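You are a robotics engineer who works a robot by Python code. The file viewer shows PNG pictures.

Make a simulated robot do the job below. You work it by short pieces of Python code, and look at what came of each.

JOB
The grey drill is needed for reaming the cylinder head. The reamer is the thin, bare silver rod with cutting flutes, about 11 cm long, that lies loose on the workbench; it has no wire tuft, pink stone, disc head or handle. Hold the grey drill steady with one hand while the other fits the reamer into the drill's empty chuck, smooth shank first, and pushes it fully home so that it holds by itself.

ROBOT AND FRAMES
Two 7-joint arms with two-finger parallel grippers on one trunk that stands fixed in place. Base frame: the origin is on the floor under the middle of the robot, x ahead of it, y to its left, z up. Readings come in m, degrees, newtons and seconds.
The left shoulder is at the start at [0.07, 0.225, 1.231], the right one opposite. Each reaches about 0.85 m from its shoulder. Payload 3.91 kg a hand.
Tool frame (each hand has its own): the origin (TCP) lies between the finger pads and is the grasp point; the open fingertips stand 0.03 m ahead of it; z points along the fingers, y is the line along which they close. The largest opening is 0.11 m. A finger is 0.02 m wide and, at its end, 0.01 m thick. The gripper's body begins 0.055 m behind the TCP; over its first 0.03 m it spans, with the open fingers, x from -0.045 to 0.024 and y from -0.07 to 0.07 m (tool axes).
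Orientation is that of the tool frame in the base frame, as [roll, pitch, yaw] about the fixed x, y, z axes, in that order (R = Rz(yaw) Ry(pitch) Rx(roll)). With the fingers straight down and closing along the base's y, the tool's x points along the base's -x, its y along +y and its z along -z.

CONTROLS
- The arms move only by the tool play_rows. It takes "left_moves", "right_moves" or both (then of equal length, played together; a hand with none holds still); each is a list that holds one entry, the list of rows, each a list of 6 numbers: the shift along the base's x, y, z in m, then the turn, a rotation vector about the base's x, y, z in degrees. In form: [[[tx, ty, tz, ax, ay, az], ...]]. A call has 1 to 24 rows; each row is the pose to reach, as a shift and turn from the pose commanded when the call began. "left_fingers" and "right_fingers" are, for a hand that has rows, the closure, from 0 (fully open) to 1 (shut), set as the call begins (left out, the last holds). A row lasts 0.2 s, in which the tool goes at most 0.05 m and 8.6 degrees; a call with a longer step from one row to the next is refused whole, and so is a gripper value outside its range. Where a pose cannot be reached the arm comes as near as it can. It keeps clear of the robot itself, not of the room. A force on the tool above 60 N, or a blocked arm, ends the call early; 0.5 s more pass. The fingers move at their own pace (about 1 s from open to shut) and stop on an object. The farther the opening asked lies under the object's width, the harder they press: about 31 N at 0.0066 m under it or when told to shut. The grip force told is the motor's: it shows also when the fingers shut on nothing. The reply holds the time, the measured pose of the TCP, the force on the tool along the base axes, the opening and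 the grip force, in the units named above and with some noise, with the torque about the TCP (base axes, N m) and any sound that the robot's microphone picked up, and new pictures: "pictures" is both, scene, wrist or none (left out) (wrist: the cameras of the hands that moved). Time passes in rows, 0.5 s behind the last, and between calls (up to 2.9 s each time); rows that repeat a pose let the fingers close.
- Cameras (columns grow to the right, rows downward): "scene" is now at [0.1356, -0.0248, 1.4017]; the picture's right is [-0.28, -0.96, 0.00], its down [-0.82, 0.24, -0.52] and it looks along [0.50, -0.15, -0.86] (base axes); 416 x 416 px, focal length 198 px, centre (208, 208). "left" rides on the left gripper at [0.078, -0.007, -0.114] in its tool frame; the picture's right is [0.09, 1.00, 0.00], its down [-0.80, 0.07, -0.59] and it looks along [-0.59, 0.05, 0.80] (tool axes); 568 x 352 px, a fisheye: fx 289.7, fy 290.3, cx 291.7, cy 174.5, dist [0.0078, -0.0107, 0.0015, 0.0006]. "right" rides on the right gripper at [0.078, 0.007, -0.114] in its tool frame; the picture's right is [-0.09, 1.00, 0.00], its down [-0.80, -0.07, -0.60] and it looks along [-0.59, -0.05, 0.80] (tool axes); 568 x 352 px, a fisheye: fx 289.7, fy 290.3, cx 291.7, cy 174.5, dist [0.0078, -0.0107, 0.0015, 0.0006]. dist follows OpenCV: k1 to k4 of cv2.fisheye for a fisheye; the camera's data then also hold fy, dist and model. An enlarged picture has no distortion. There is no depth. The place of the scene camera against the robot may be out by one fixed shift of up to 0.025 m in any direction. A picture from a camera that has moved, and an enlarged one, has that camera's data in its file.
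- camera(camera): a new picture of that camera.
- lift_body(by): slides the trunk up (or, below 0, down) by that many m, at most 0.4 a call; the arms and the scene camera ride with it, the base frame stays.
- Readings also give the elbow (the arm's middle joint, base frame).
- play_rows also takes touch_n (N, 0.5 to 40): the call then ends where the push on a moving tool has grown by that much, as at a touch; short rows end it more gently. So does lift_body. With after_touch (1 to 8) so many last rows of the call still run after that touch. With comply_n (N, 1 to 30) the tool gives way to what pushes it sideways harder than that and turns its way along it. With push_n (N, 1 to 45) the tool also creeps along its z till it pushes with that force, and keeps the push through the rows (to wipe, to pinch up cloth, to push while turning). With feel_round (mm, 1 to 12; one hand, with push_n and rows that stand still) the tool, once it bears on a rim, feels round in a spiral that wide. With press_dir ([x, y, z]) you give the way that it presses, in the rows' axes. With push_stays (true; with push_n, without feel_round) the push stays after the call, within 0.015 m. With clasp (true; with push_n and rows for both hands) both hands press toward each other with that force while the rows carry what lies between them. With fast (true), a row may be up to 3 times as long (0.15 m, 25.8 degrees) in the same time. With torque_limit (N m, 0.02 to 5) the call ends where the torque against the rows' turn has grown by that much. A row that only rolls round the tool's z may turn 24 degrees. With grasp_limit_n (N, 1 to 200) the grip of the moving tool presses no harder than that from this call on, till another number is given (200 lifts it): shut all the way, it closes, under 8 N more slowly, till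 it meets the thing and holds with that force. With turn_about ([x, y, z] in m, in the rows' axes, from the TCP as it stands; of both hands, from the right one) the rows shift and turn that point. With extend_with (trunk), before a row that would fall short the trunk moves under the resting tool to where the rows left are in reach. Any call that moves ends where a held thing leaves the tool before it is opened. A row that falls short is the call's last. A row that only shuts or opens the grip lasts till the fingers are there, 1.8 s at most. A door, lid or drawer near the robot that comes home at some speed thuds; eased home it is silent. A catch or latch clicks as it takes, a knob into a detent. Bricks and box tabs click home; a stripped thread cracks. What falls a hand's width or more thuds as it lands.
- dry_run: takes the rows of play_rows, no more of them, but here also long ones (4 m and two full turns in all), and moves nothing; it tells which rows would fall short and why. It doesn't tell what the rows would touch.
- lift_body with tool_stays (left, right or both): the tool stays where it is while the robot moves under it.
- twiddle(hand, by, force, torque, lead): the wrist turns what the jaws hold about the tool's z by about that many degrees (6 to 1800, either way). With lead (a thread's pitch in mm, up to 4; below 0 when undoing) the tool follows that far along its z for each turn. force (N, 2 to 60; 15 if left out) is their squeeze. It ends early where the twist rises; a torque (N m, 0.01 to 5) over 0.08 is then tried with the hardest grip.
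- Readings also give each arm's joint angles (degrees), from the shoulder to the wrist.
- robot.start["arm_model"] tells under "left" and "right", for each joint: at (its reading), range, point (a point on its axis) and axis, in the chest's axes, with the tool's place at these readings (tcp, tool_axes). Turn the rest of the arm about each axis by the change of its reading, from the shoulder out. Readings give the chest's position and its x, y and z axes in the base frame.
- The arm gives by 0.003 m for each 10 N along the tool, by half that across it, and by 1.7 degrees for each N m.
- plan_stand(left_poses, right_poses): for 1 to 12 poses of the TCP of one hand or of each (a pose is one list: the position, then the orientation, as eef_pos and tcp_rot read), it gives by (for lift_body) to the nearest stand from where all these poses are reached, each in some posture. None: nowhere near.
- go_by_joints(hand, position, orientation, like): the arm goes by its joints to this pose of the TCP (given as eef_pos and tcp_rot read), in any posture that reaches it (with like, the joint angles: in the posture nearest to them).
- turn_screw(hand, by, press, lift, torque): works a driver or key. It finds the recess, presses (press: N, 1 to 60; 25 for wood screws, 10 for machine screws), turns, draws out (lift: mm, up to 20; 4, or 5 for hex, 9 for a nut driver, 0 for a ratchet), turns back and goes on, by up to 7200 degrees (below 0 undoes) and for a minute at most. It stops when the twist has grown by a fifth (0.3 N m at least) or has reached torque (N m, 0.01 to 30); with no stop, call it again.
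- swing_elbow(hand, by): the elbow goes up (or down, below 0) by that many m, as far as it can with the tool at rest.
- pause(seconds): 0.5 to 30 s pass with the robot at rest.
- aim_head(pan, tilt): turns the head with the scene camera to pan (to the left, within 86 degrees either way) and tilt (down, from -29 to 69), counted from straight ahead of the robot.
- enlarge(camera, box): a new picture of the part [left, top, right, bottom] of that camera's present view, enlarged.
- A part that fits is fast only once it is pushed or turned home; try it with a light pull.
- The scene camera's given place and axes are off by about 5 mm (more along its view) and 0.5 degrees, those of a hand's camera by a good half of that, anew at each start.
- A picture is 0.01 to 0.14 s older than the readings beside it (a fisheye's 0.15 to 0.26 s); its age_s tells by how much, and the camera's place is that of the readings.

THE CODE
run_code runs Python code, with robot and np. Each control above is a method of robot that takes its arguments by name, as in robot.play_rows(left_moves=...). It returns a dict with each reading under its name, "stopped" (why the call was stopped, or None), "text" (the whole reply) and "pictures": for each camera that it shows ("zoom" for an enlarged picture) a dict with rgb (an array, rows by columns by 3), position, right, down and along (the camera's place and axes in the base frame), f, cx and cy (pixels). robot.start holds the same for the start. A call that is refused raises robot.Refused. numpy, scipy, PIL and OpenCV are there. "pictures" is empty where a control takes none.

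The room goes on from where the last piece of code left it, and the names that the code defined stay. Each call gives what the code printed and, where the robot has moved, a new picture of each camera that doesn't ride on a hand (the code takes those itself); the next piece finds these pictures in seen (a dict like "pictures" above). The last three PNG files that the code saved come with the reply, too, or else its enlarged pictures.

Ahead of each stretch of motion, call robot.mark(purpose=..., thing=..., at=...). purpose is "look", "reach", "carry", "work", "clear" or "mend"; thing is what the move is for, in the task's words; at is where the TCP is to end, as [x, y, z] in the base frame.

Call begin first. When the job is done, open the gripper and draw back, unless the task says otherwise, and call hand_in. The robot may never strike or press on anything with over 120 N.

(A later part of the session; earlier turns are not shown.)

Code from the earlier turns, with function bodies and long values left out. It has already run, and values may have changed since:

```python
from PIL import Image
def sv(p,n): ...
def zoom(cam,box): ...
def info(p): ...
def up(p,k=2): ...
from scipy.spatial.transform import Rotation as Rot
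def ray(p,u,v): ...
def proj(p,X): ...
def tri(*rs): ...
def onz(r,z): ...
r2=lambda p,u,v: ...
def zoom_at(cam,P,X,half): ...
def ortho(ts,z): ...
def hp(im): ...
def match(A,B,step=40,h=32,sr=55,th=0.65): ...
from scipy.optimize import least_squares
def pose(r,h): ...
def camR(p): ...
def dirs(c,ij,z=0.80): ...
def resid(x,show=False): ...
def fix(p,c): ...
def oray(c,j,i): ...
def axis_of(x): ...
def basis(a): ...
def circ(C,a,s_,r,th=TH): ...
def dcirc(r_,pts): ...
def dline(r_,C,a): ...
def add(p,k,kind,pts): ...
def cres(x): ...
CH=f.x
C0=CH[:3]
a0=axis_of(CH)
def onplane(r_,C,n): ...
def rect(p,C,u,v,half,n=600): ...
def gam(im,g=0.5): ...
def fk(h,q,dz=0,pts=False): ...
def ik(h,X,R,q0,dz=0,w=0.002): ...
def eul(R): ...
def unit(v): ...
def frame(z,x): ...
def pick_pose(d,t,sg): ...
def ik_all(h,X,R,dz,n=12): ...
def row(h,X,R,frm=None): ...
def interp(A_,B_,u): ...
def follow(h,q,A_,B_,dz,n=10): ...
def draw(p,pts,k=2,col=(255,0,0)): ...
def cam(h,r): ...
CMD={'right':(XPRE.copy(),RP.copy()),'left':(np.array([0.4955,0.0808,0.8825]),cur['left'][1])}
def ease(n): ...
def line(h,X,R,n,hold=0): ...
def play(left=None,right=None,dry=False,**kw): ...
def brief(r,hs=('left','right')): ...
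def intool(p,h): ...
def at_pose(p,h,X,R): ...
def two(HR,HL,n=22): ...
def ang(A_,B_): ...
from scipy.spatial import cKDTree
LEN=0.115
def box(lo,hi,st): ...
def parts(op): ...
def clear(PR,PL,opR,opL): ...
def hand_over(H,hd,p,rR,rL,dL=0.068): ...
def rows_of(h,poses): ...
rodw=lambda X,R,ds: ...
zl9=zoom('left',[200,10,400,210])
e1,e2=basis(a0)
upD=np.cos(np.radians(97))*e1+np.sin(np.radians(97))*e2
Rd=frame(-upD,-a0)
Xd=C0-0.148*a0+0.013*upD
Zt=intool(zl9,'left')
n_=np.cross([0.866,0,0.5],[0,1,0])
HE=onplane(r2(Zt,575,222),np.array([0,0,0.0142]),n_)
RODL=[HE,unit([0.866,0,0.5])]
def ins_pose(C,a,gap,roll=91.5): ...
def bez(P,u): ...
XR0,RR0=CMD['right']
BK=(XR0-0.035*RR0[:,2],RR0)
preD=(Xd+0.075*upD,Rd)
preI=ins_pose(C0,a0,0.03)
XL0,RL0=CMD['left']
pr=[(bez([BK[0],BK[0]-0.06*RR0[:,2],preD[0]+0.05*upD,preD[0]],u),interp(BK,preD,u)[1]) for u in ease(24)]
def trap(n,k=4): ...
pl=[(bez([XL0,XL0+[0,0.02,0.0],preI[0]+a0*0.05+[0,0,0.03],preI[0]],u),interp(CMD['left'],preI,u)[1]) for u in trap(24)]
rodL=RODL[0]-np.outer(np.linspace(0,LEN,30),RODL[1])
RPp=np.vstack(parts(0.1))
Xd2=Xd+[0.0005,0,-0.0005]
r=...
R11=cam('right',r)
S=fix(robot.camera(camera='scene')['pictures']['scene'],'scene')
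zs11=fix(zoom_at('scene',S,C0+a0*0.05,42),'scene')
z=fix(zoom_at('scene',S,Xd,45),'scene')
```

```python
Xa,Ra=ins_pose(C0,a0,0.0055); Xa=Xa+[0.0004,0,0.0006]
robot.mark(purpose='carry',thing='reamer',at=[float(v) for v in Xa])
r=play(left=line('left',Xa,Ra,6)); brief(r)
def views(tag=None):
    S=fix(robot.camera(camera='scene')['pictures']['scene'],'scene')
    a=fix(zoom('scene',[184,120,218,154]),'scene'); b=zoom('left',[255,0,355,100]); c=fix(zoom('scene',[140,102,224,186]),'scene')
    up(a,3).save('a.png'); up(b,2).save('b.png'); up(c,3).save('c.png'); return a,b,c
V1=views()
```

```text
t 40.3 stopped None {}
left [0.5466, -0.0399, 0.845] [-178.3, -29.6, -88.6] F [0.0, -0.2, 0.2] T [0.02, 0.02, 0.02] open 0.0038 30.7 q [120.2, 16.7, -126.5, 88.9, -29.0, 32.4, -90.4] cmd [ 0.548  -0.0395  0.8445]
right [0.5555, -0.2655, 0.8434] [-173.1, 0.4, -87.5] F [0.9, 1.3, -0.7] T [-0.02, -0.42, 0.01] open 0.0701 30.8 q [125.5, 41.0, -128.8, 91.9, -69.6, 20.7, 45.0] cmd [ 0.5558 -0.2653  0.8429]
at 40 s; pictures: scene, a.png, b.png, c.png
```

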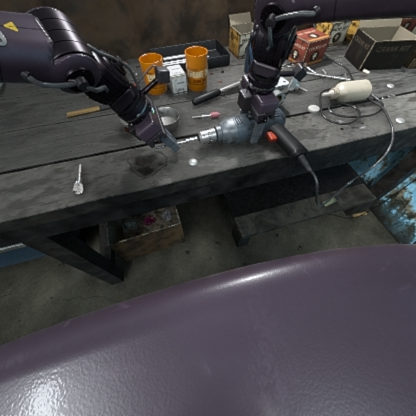

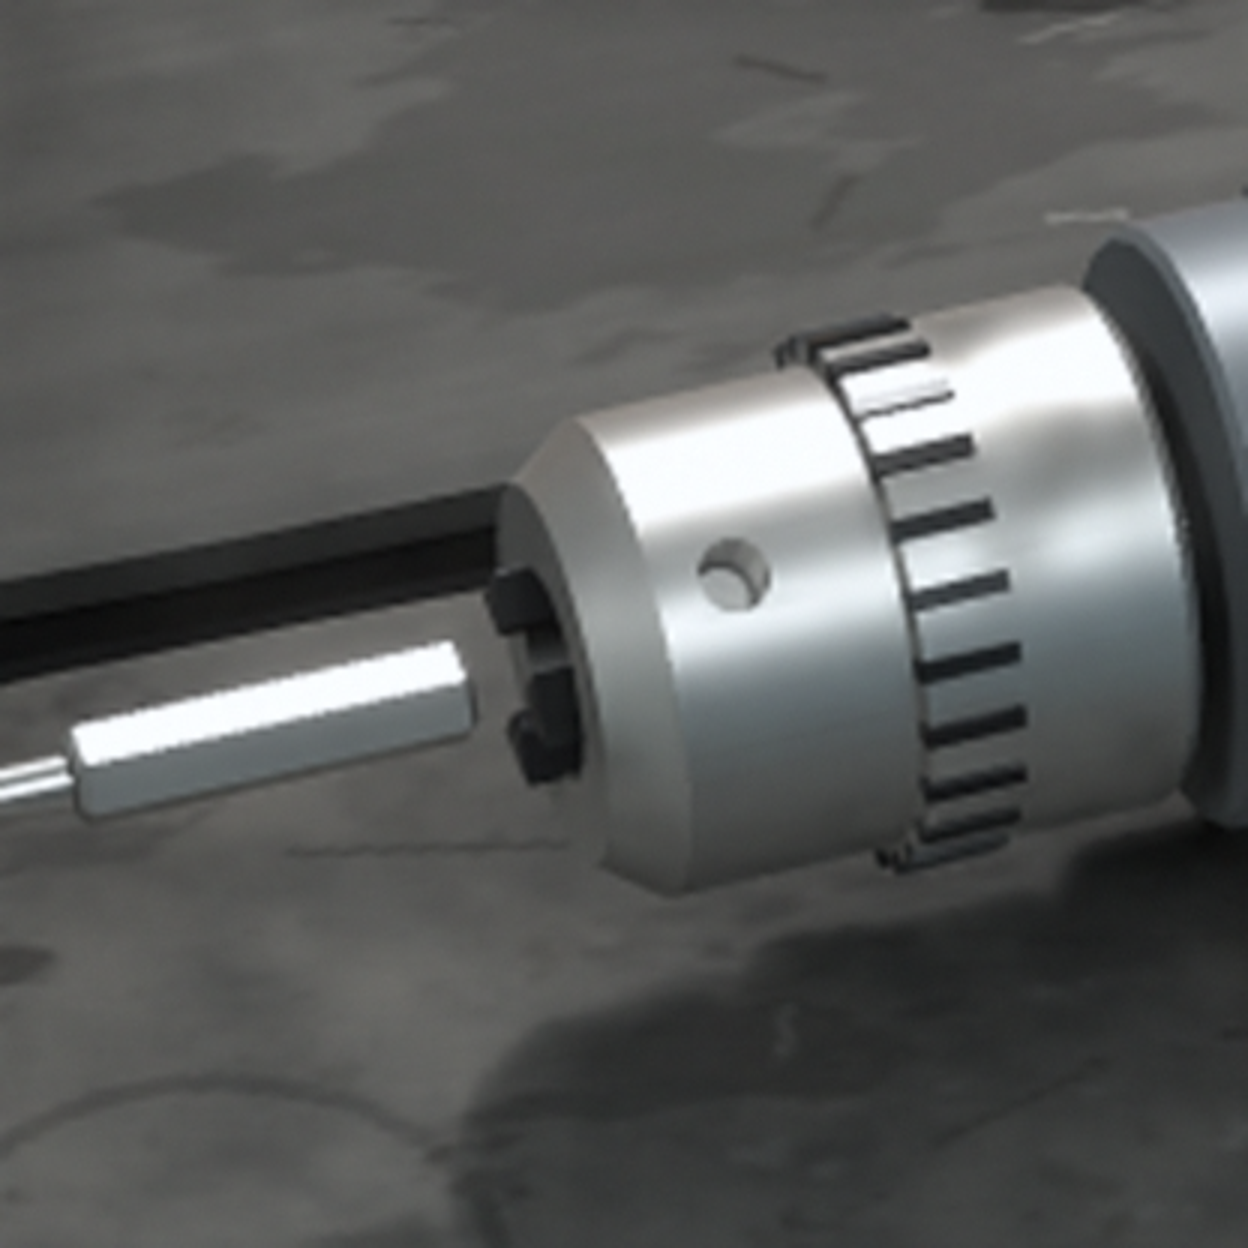

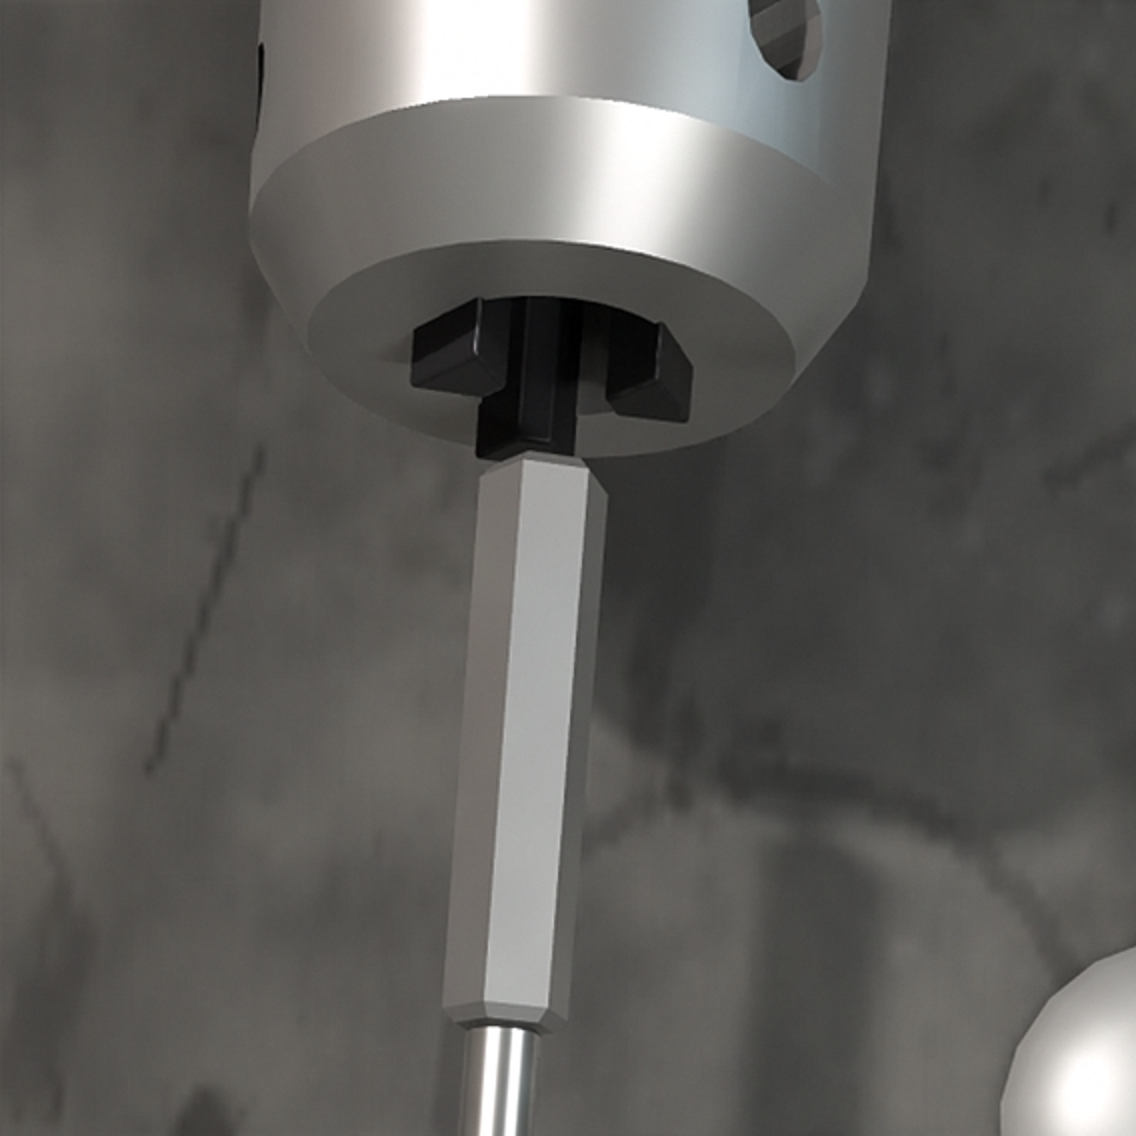

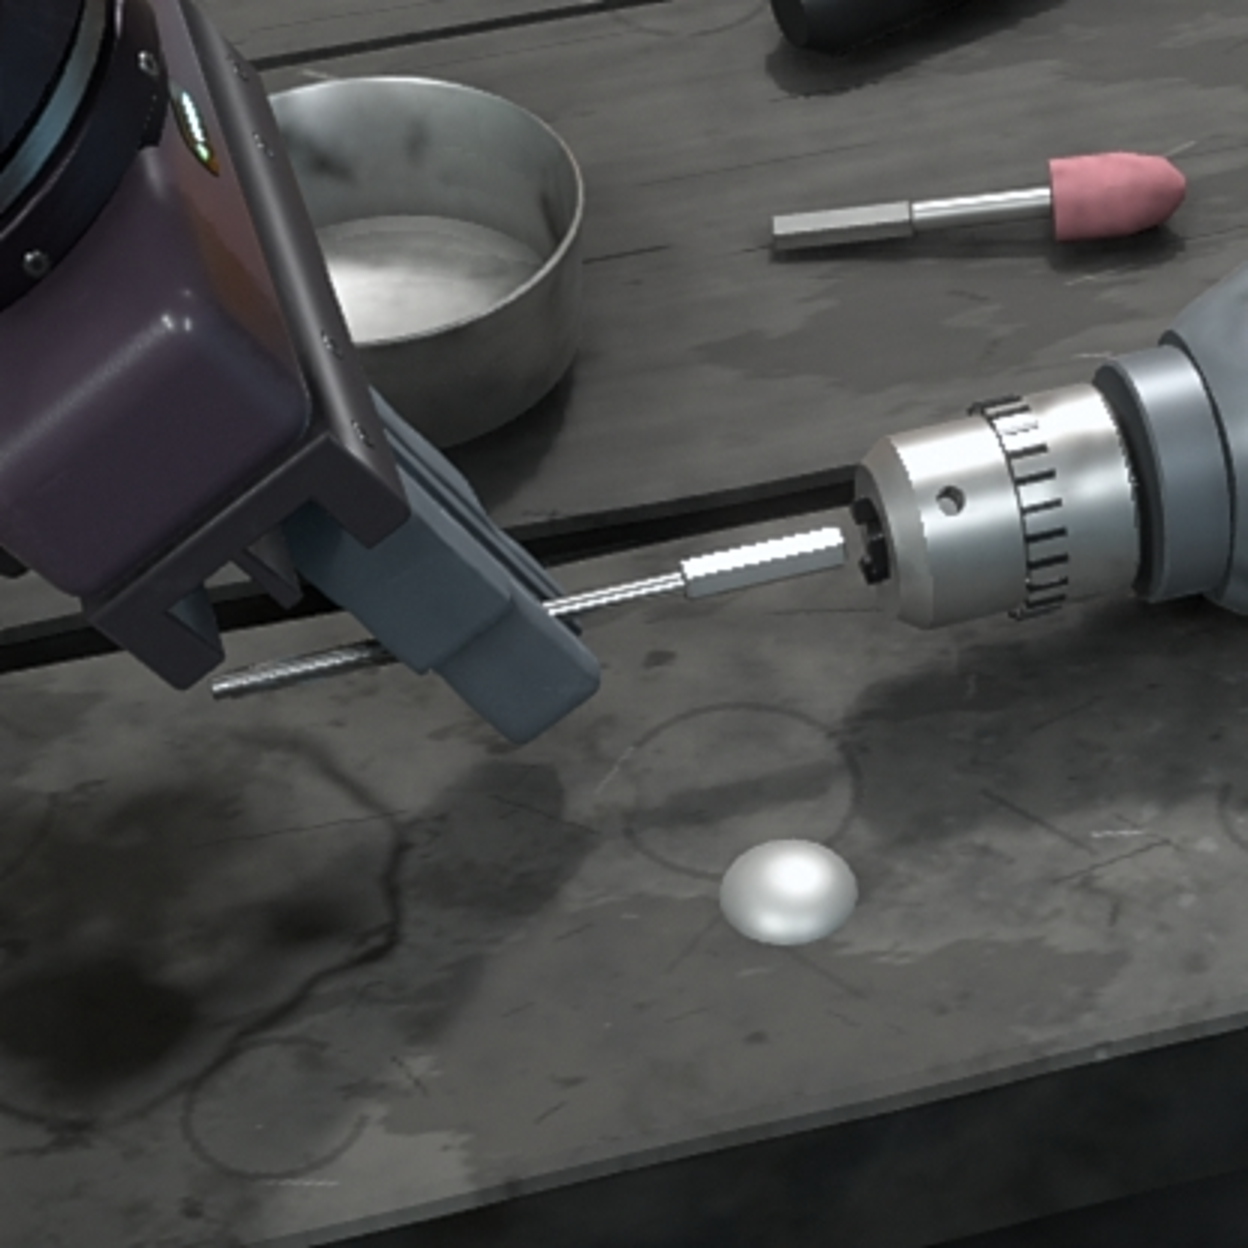

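```python
A=at_pose(V1[1],'left',CMD['left'][0]+[-0.001,-0.0003,0.0001],pose(r,'left')[1]); B=V1[0]; B2=V1[2]
OBS=[]
add(A,2,'c0',[(308,330),(345,277),(440,246),(550,239),(660,259),(750,297),(795,362),(760,418),(680,451),(600,458),(400,425)])
add(A,2,'c1',[(252,210),(310,143),(420,103),(550,95),(690,117),(790,163),(850,215)])
add(A,2,'s1',[(261,15),(251,180),(890,15),(870,255)])
add(B,3,'c0',[(515,486),(555,560),(585,670),(603,780),(497,540)]); add(B,3,'c1',[(600,440),(645,545),(675,690),(690,830)])
add(B,3,'s1',[(610,410),(770,372),(710,886),(870,849)]); add(B,3,'s2',[(930,314),(1050,287),(1040,826),(1150,803)]); add(B,3,'c2',[(1125,345),(1175,480),(1198,640)])
f=least_squares(cres,CH,x_scale=0.001,loss='soft_l1',f_scale=0.15); CH1=f.x; print(CH1,np.degrees(CH1[3:5]),np.round(f.fun,2))
C1=CH1[:3]; a1=axis_of(CH1); e1,e2=basis(a1)
def plane(p,k,uv1,uv2):
    o,d1=ray(p,uv1[0]/k,uv1[1]/k); _,d2=ray(p,uv2[0]/k,uv2[1]/k); return o,unit(np.cross(d1,d2))
PLn=plane(A,2,(544,486),(506,1013))
for n,r_ in (('end',ray(B,461/3,688/3)),('step',ray(B,80/3,773/3)),('end2',ray(B2,842/3,546/3)),('step2',ray(B2,685/3,580/3)),('tip',ray(B2,213/3,688/3))):
    X=onplane(r_,*PLn)-C1; print(n,np.round([X@e1*1000,X@e2*1000,X@a1*1000],2))
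print(tri(r2(A,544,486),ray(B,461/3,688/3)),tri(r2(A,506,1013),ray(B,80/3,773/3)))
```

```text
[ 0.5503 -0.1179  0.8313 -0.0299 -0.002   0.0135  0.017   0.0183 -0.0051
 -0.0436] [-1.7136 -0.1153] [ 0.04 -0.12 -0.07 -0.16 -0.09 -0.18 -0.1   0.03 -0.02  0.1   0.08  0.02
  0.02 -0.06 -0.05 -0.07  0.07  0.03  0.13  0.08 -0.06  0.07  0.43  0.51
  0.51  0.37 -0.22  0.01 -0.13  0.17  0.04 -0.31 -0.13  0.04  0.05  0.03
  0.07 -0.15  0.03  0.16 -0.12 -0.01]
end [-0.25  0.65  7.15]
step [-0.47  0.95 36.  ]
end2 [-0.25  0.59  6.87]
step2 [-0.47  1.11 36.22]
tip [ -1.15   1.43 121.33]
(array([ 0.5499, -0.1109,  0.832 ]), [np.float64(0.2), np.float64(0.2)]) (array([ 0.5488, -0.0823,  0.8322]), [np.float64(0.3), np.float64(0.3)])
at 40 s; pictures: none, as the robot has not moved
```

```python
Xc,Rc=CMD['left']; E=Xc+Rc@RODL[0]
drod=unit(a1-0.0075*e1+0.006*e2); Q=Rot.from_rotvec(np.cross(drod,a1)).as_matrix()
Rn=Q@Rc; En=E+0.0002*e1-0.0006*e2; Xn=En-Rn@RODL[0]   # shank end 7 mm before the chuck's face
def at_depth(d): return (Xn-a1*(0.007+d),Rn)
robot.mark(purpose='work',thing='reamer',at=[float(v) for v in at_depth(0.028)[0]])
p=[at_depth(d/1000) for d in [-6.7,-6,-5,-4,-3,-2,-1,0,1.2,2.5]+list(np.arange(4,32,2))]
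r=play(left=p,touch_n=6); print(r['text'])
print('depth',(Xn-np.array(r['left_eef_pos']))@a1-0.007)
V2=views()
```

```text
t: 44.6
left_eef_pos: [0.5492, -0.0607, 0.8437]
left_tcp_rot: [-178.5, -29.9, -89.0]
left_ft_force: [-1.2, 2.9, 1.0]
left_torque: [0.01, 0.03, 0.0]
left_opening: 0.0038
left_grip_force: 31.0
left_joint angles: [118.8, 13.8, -125.3, 86.3, -29.0, 32.7, -89.5]
left_elbow: [0.3344, 0.2797, 1.1645]
right_eef_pos: [0.5553, -0.266, 0.8433]
right_tcp_rot: [-173.1, 0.4, -87.7]
right_ft_force: [-1.1, 1.2, 0.5]
right_torque: [0.08, -0.17, -0.02]
right_opening: 0.0701
right_grip_force: 31.4
right_joint angles: [125.5, 41.0, -128.8, 91.7, -69.6, 20.8, 45.0]
right_elbow: [0.2698, -0.4106, 1.1583]
left joints allow a turn about the tool's z of: [100.0, -290.0]
trunk travel left (down, up): [-0.526, 0.414]
chest position: [0.0049, -0.0013, 1.0316]
chest axes: [[1.0, -0.0001, -0.0047], [0.0001, 1.0, 0.0006], [0.0047, -0.0006, 1.0]]
head pan, tilt: [-16.5, 58.6]
stopped in row 19 (left hand): the force on the tool changed by as much as was asked; the commanded pose now lies on the row's line, as far along as the tool got
depth 0.01427539236612482
at 45 s; pictures: scene, a.png, b.png, c.png
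```

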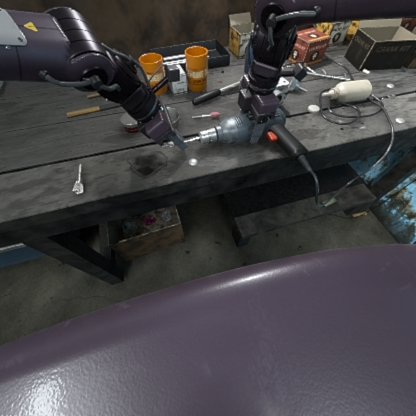

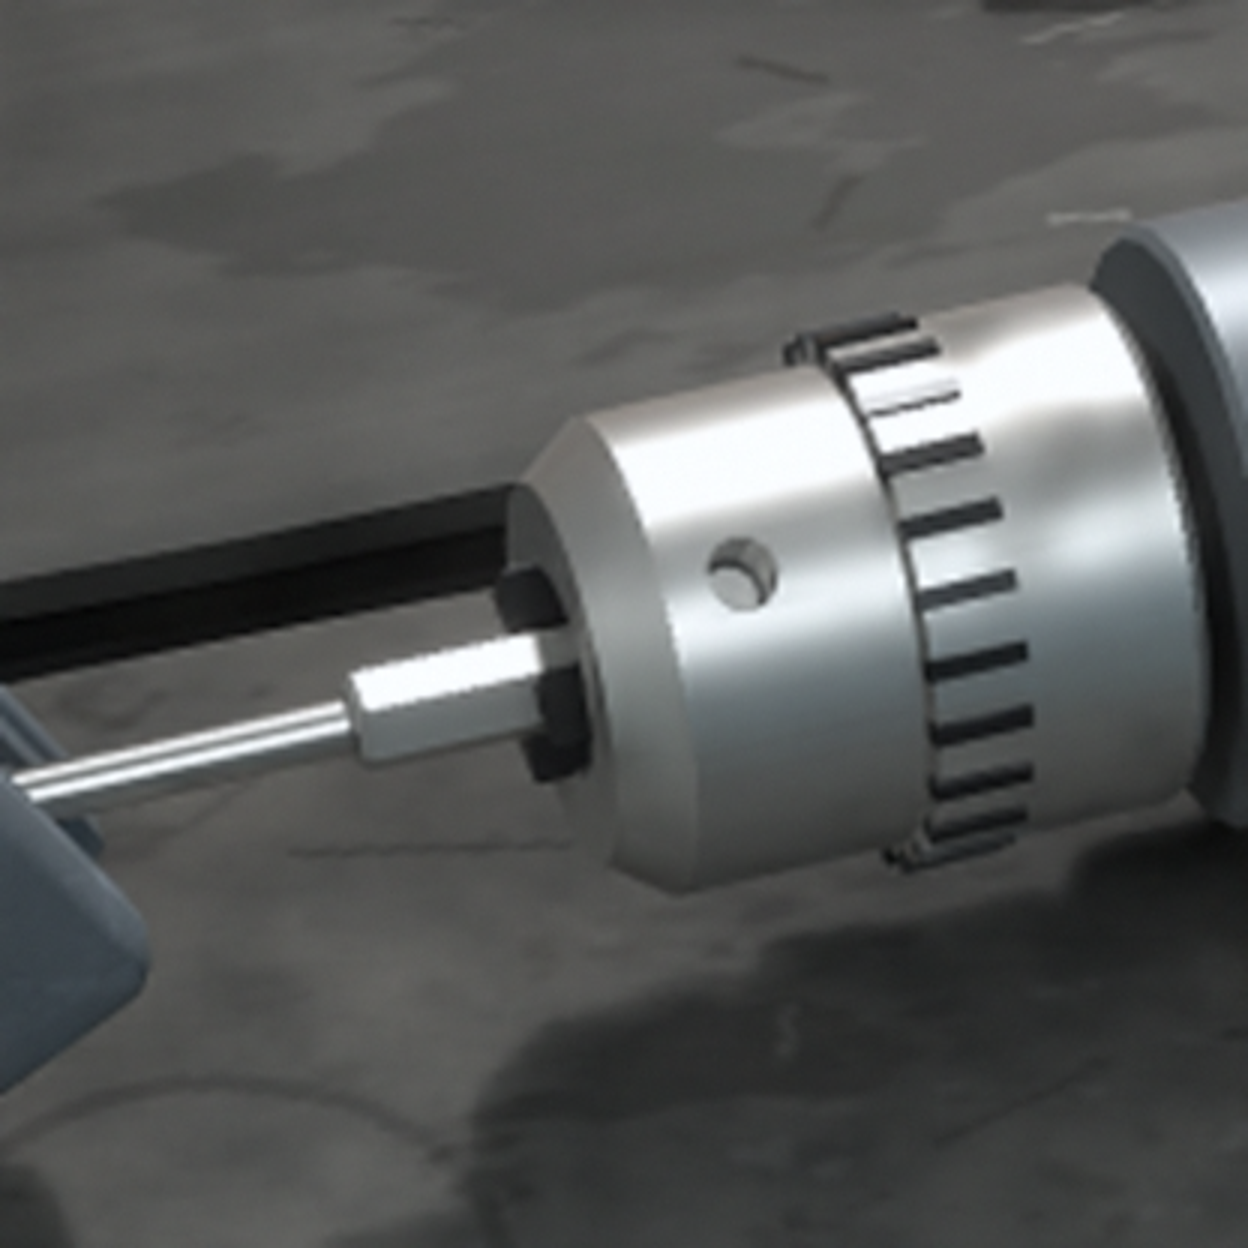

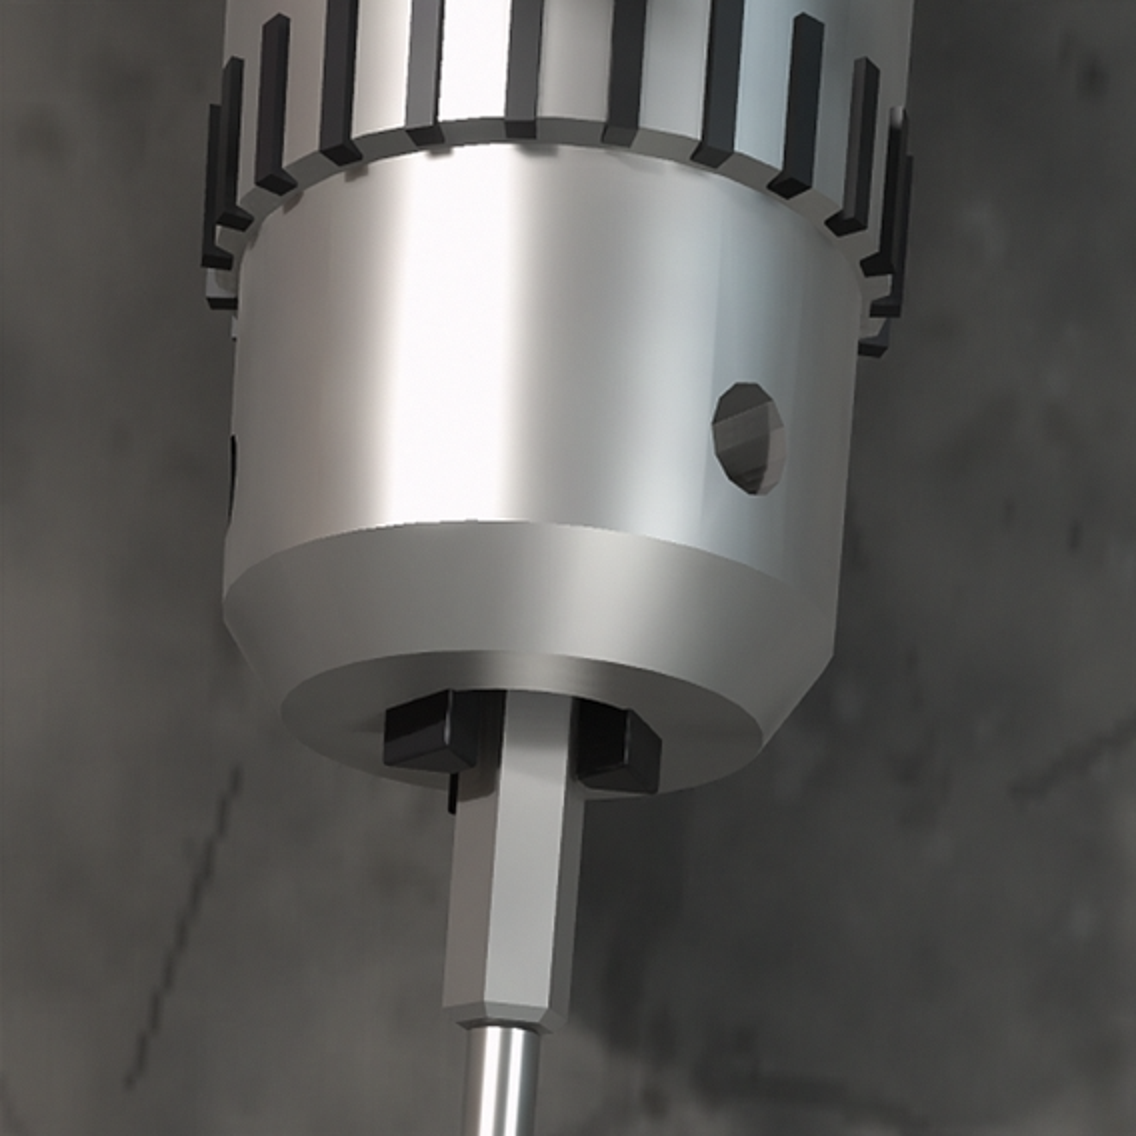

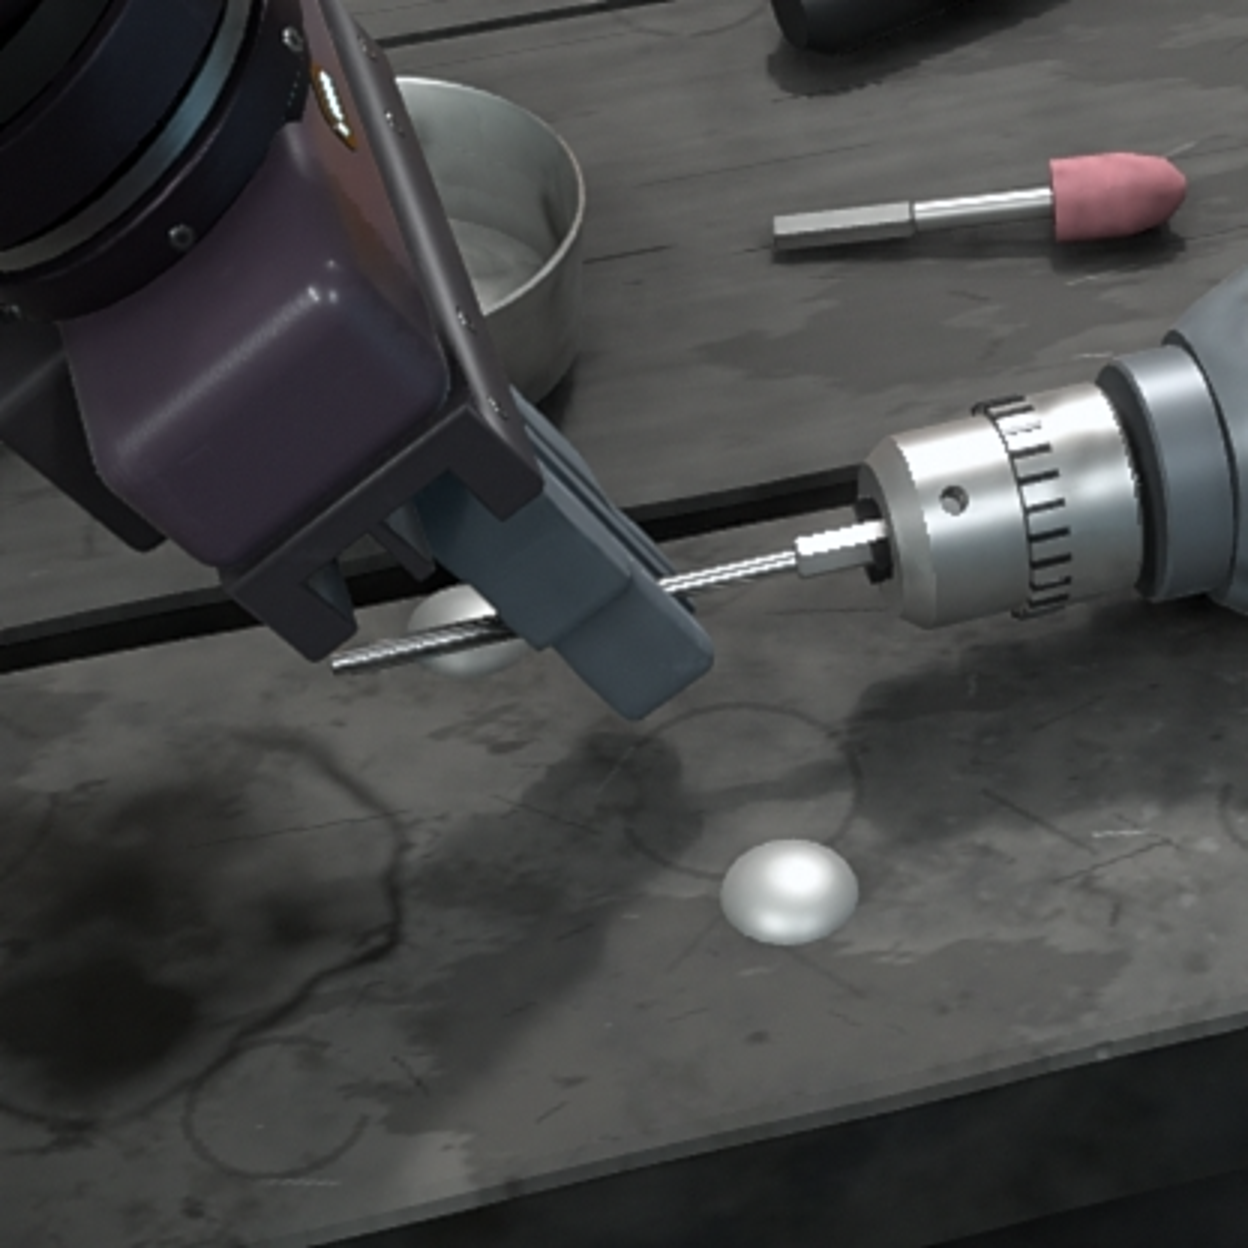

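```python
CMD['left']=at_depth(0.0145)
p=[at_depth(0.0145+k*0.001) for k in range(1,23)]
r=play(left=p,touch_n=22); print(r['text'])
print('depth',(Xn-np.array(r['left_eef_pos']))@a1-0.007)
V3=views()
```

```text
t: 48.7
left_eef_pos: [0.5494, -0.069, 0.8436]
left_tcp_rot: [-178.4, -29.5, -88.8]
left_ft_force: [0.7, 1.2, -0.6]
left_torque: [0.21, 0.01, -0.01]
left_opening: 0.0038
left_grip_force: 31.0
left_joint angles: [118.5, 12.4, -124.8, 85.2, -29.5, 32.5, -89.0]
left_elbow: [0.335, 0.2727, 1.1612]
right_eef_pos: [0.5546, -0.2724, 0.8432]
right_tcp_rot: [-173.2, -0.3, -88.2]
right_ft_force: [-0.4, 1.6, -0.9]
right_torque: [0.04, -0.27, 0.13]
right_opening: 0.0701
right_grip_force: 30.6
right_joint angles: [125.7, 41.2, -129.1, 91.5, -70.2, 20.4, 44.7]
right_elbow: [0.2669, -0.4107, 1.1572]
left joints allow a turn about the tool's z of: [100.0, -290.0]
trunk travel left (down, up): [-0.526, 0.414]
chest position: [0.0051, -0.0016, 1.0315]
chest axes: [[1.0, -0.0004, -0.0049], [0.0004, 1.0, 0.0008], [0.0049, -0.0008, 1.0]]
head pan, tilt: [-16.5, 58.6]
heard: snap
stopped in row 18 (left hand): the force on the tool changed by as much as was asked; the commanded pose now lies on the row's line, as far along as the tool got
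depth 0.0225774431945017
at 49 s; pictures: scene, a.png, b.png, c.png
```

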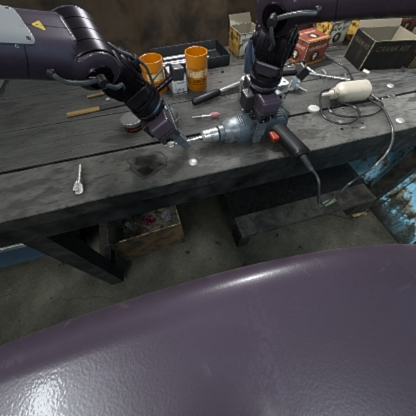

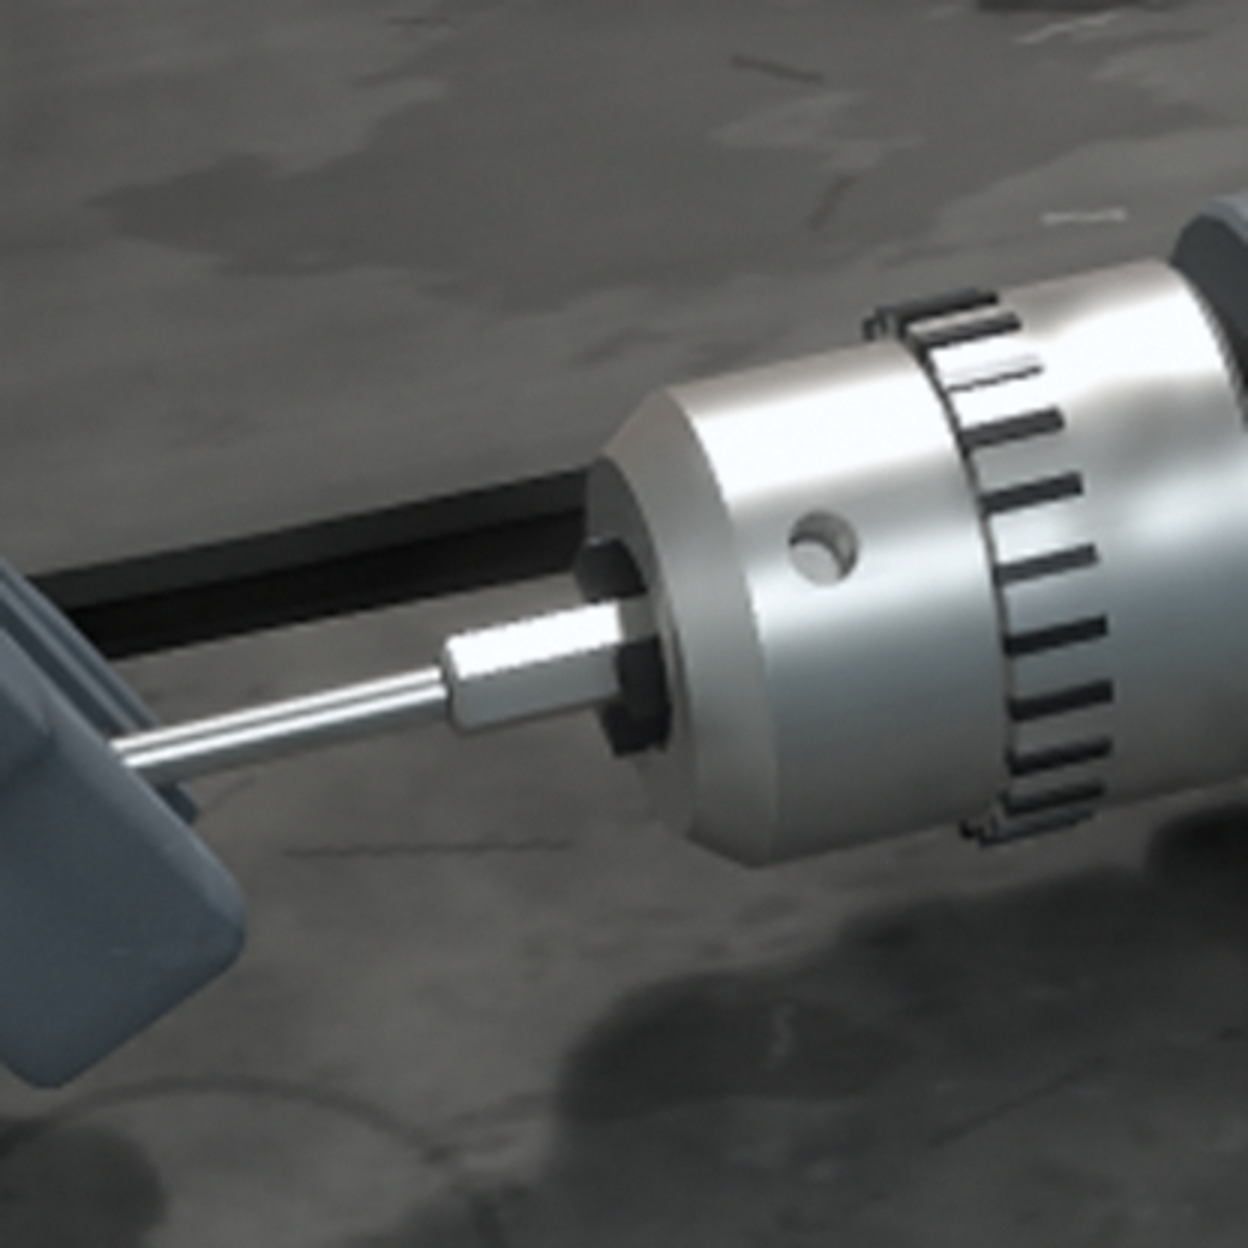

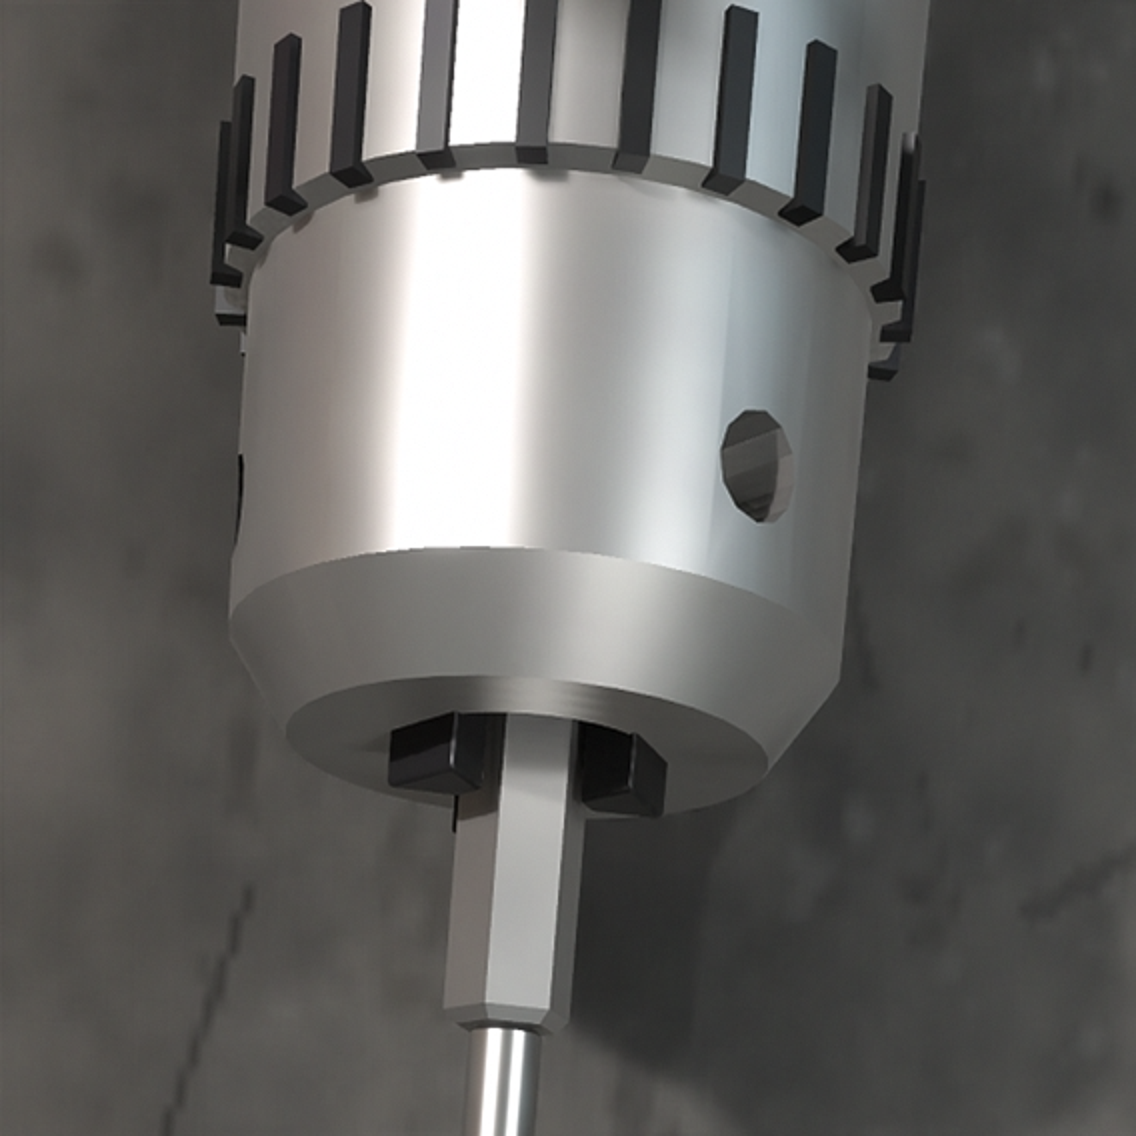

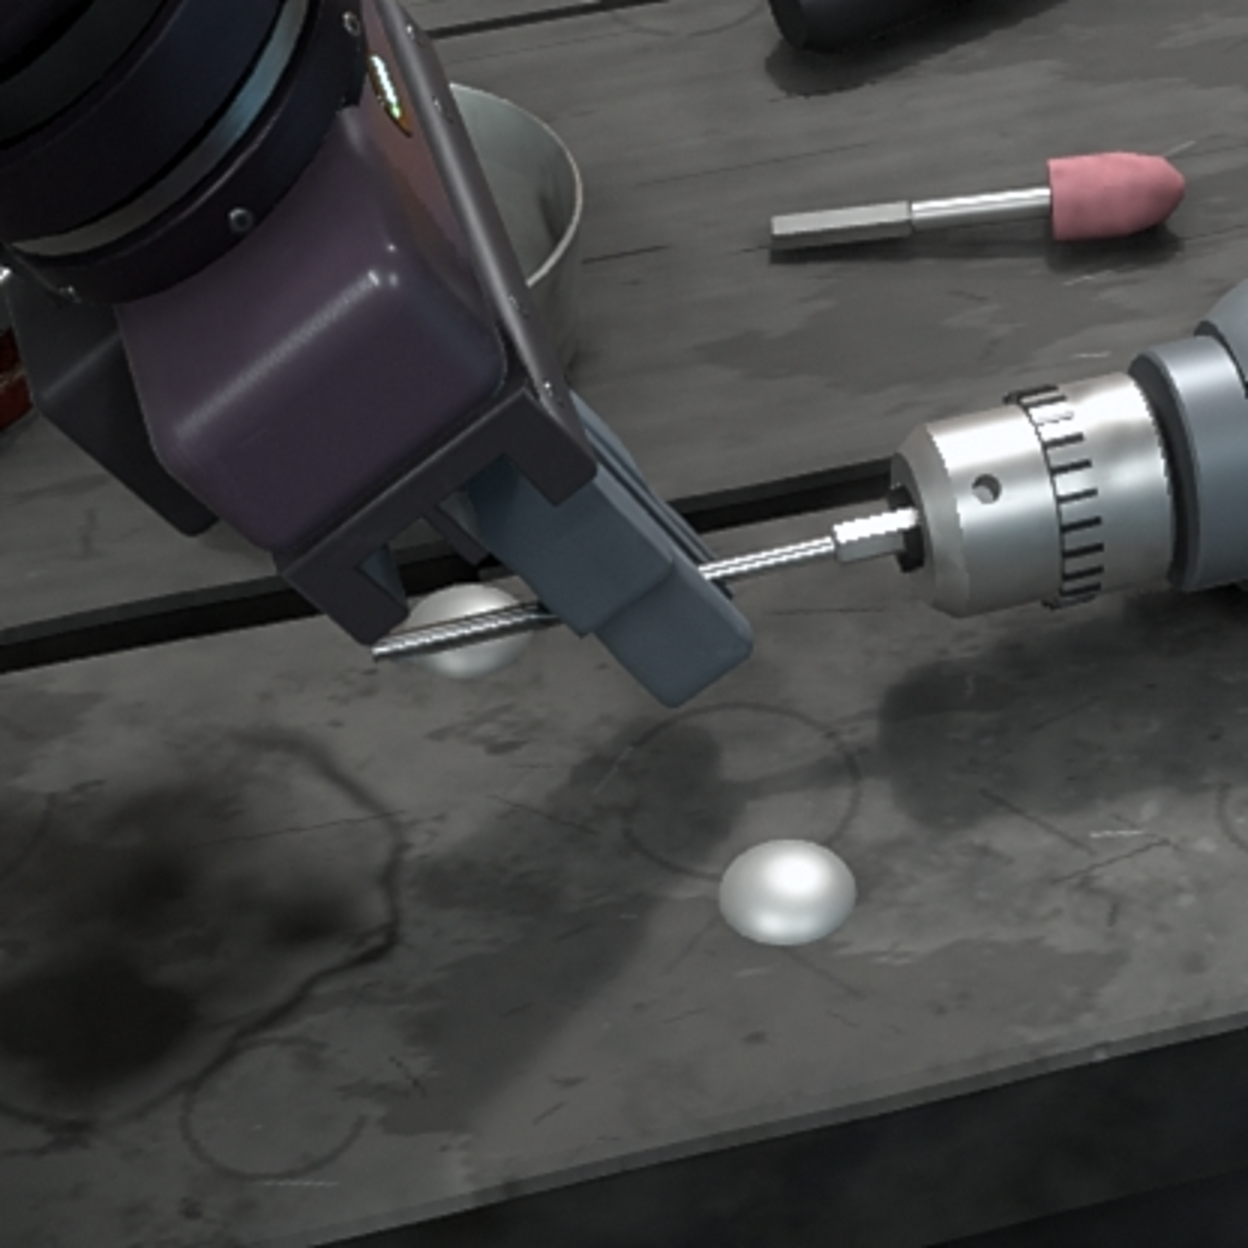

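```python
Xh=at_depth(0.0225); CMD['left']=Xh; CMD['right']=pose(r,'right')
robot.mark(purpose='work',thing='reamer',at=[float(v) for v in Xh[0]+a1*0.004])
p=[(Xh[0]+a1*0.0007*k,Rn) for k in range(1,11)]
r=play(left=p,touch_n=6); print(r['text'])
V4=views()
```

```text
t: 50.4
left_eef_pos: [0.5483, -0.0681, 0.8441]
left_tcp_rot: [-178.5, -29.7, -88.8]
left_ft_force: [0.2, 0.1, 0.7]
left_torque: [0.06, 0.03, 0.03]
left_opening: 0.0038
left_grip_force: 31.2
left_joint angles: [118.4, 12.7, -124.8, 85.4, -29.4, 32.5, -89.0]
left_elbow: [0.3339, 0.2764, 1.1627]
right_eef_pos: [0.5545, -0.2724, 0.8432]
right_tcp_rot: [-173.3, -0.3, -88.1]
right_ft_force: [-1.6, -0.4, 0.6]
right_torque: [0.03, -0.26, 0.01]
right_opening: 0.0701
right_grip_force: 30.8
right_joint angles: [125.6, 41.1, -129.1, 91.4, -70.2, 20.5, 44.5]
right_elbow: [0.2669, -0.4107, 1.1572]
left joints allow a turn about the tool's z of: [100.0, -290.0]
trunk travel left (down, up): [-0.526, 0.414]
chest position: [0.0047, -0.0022, 1.0316]
chest axes: [[1.0, -0.0001, -0.0044], [0.0001, 1.0, 0.0015], [0.0044, -0.0015, 1.0]]
head pan, tilt: [-16.5, 58.6]
stopped in row 5 (left hand): the force on the tool changed by as much as was asked; the commanded pose now lies on the row's line, as far along as the tool got
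at 50 s; pictures: scene, a.png, b.png, c.png
```

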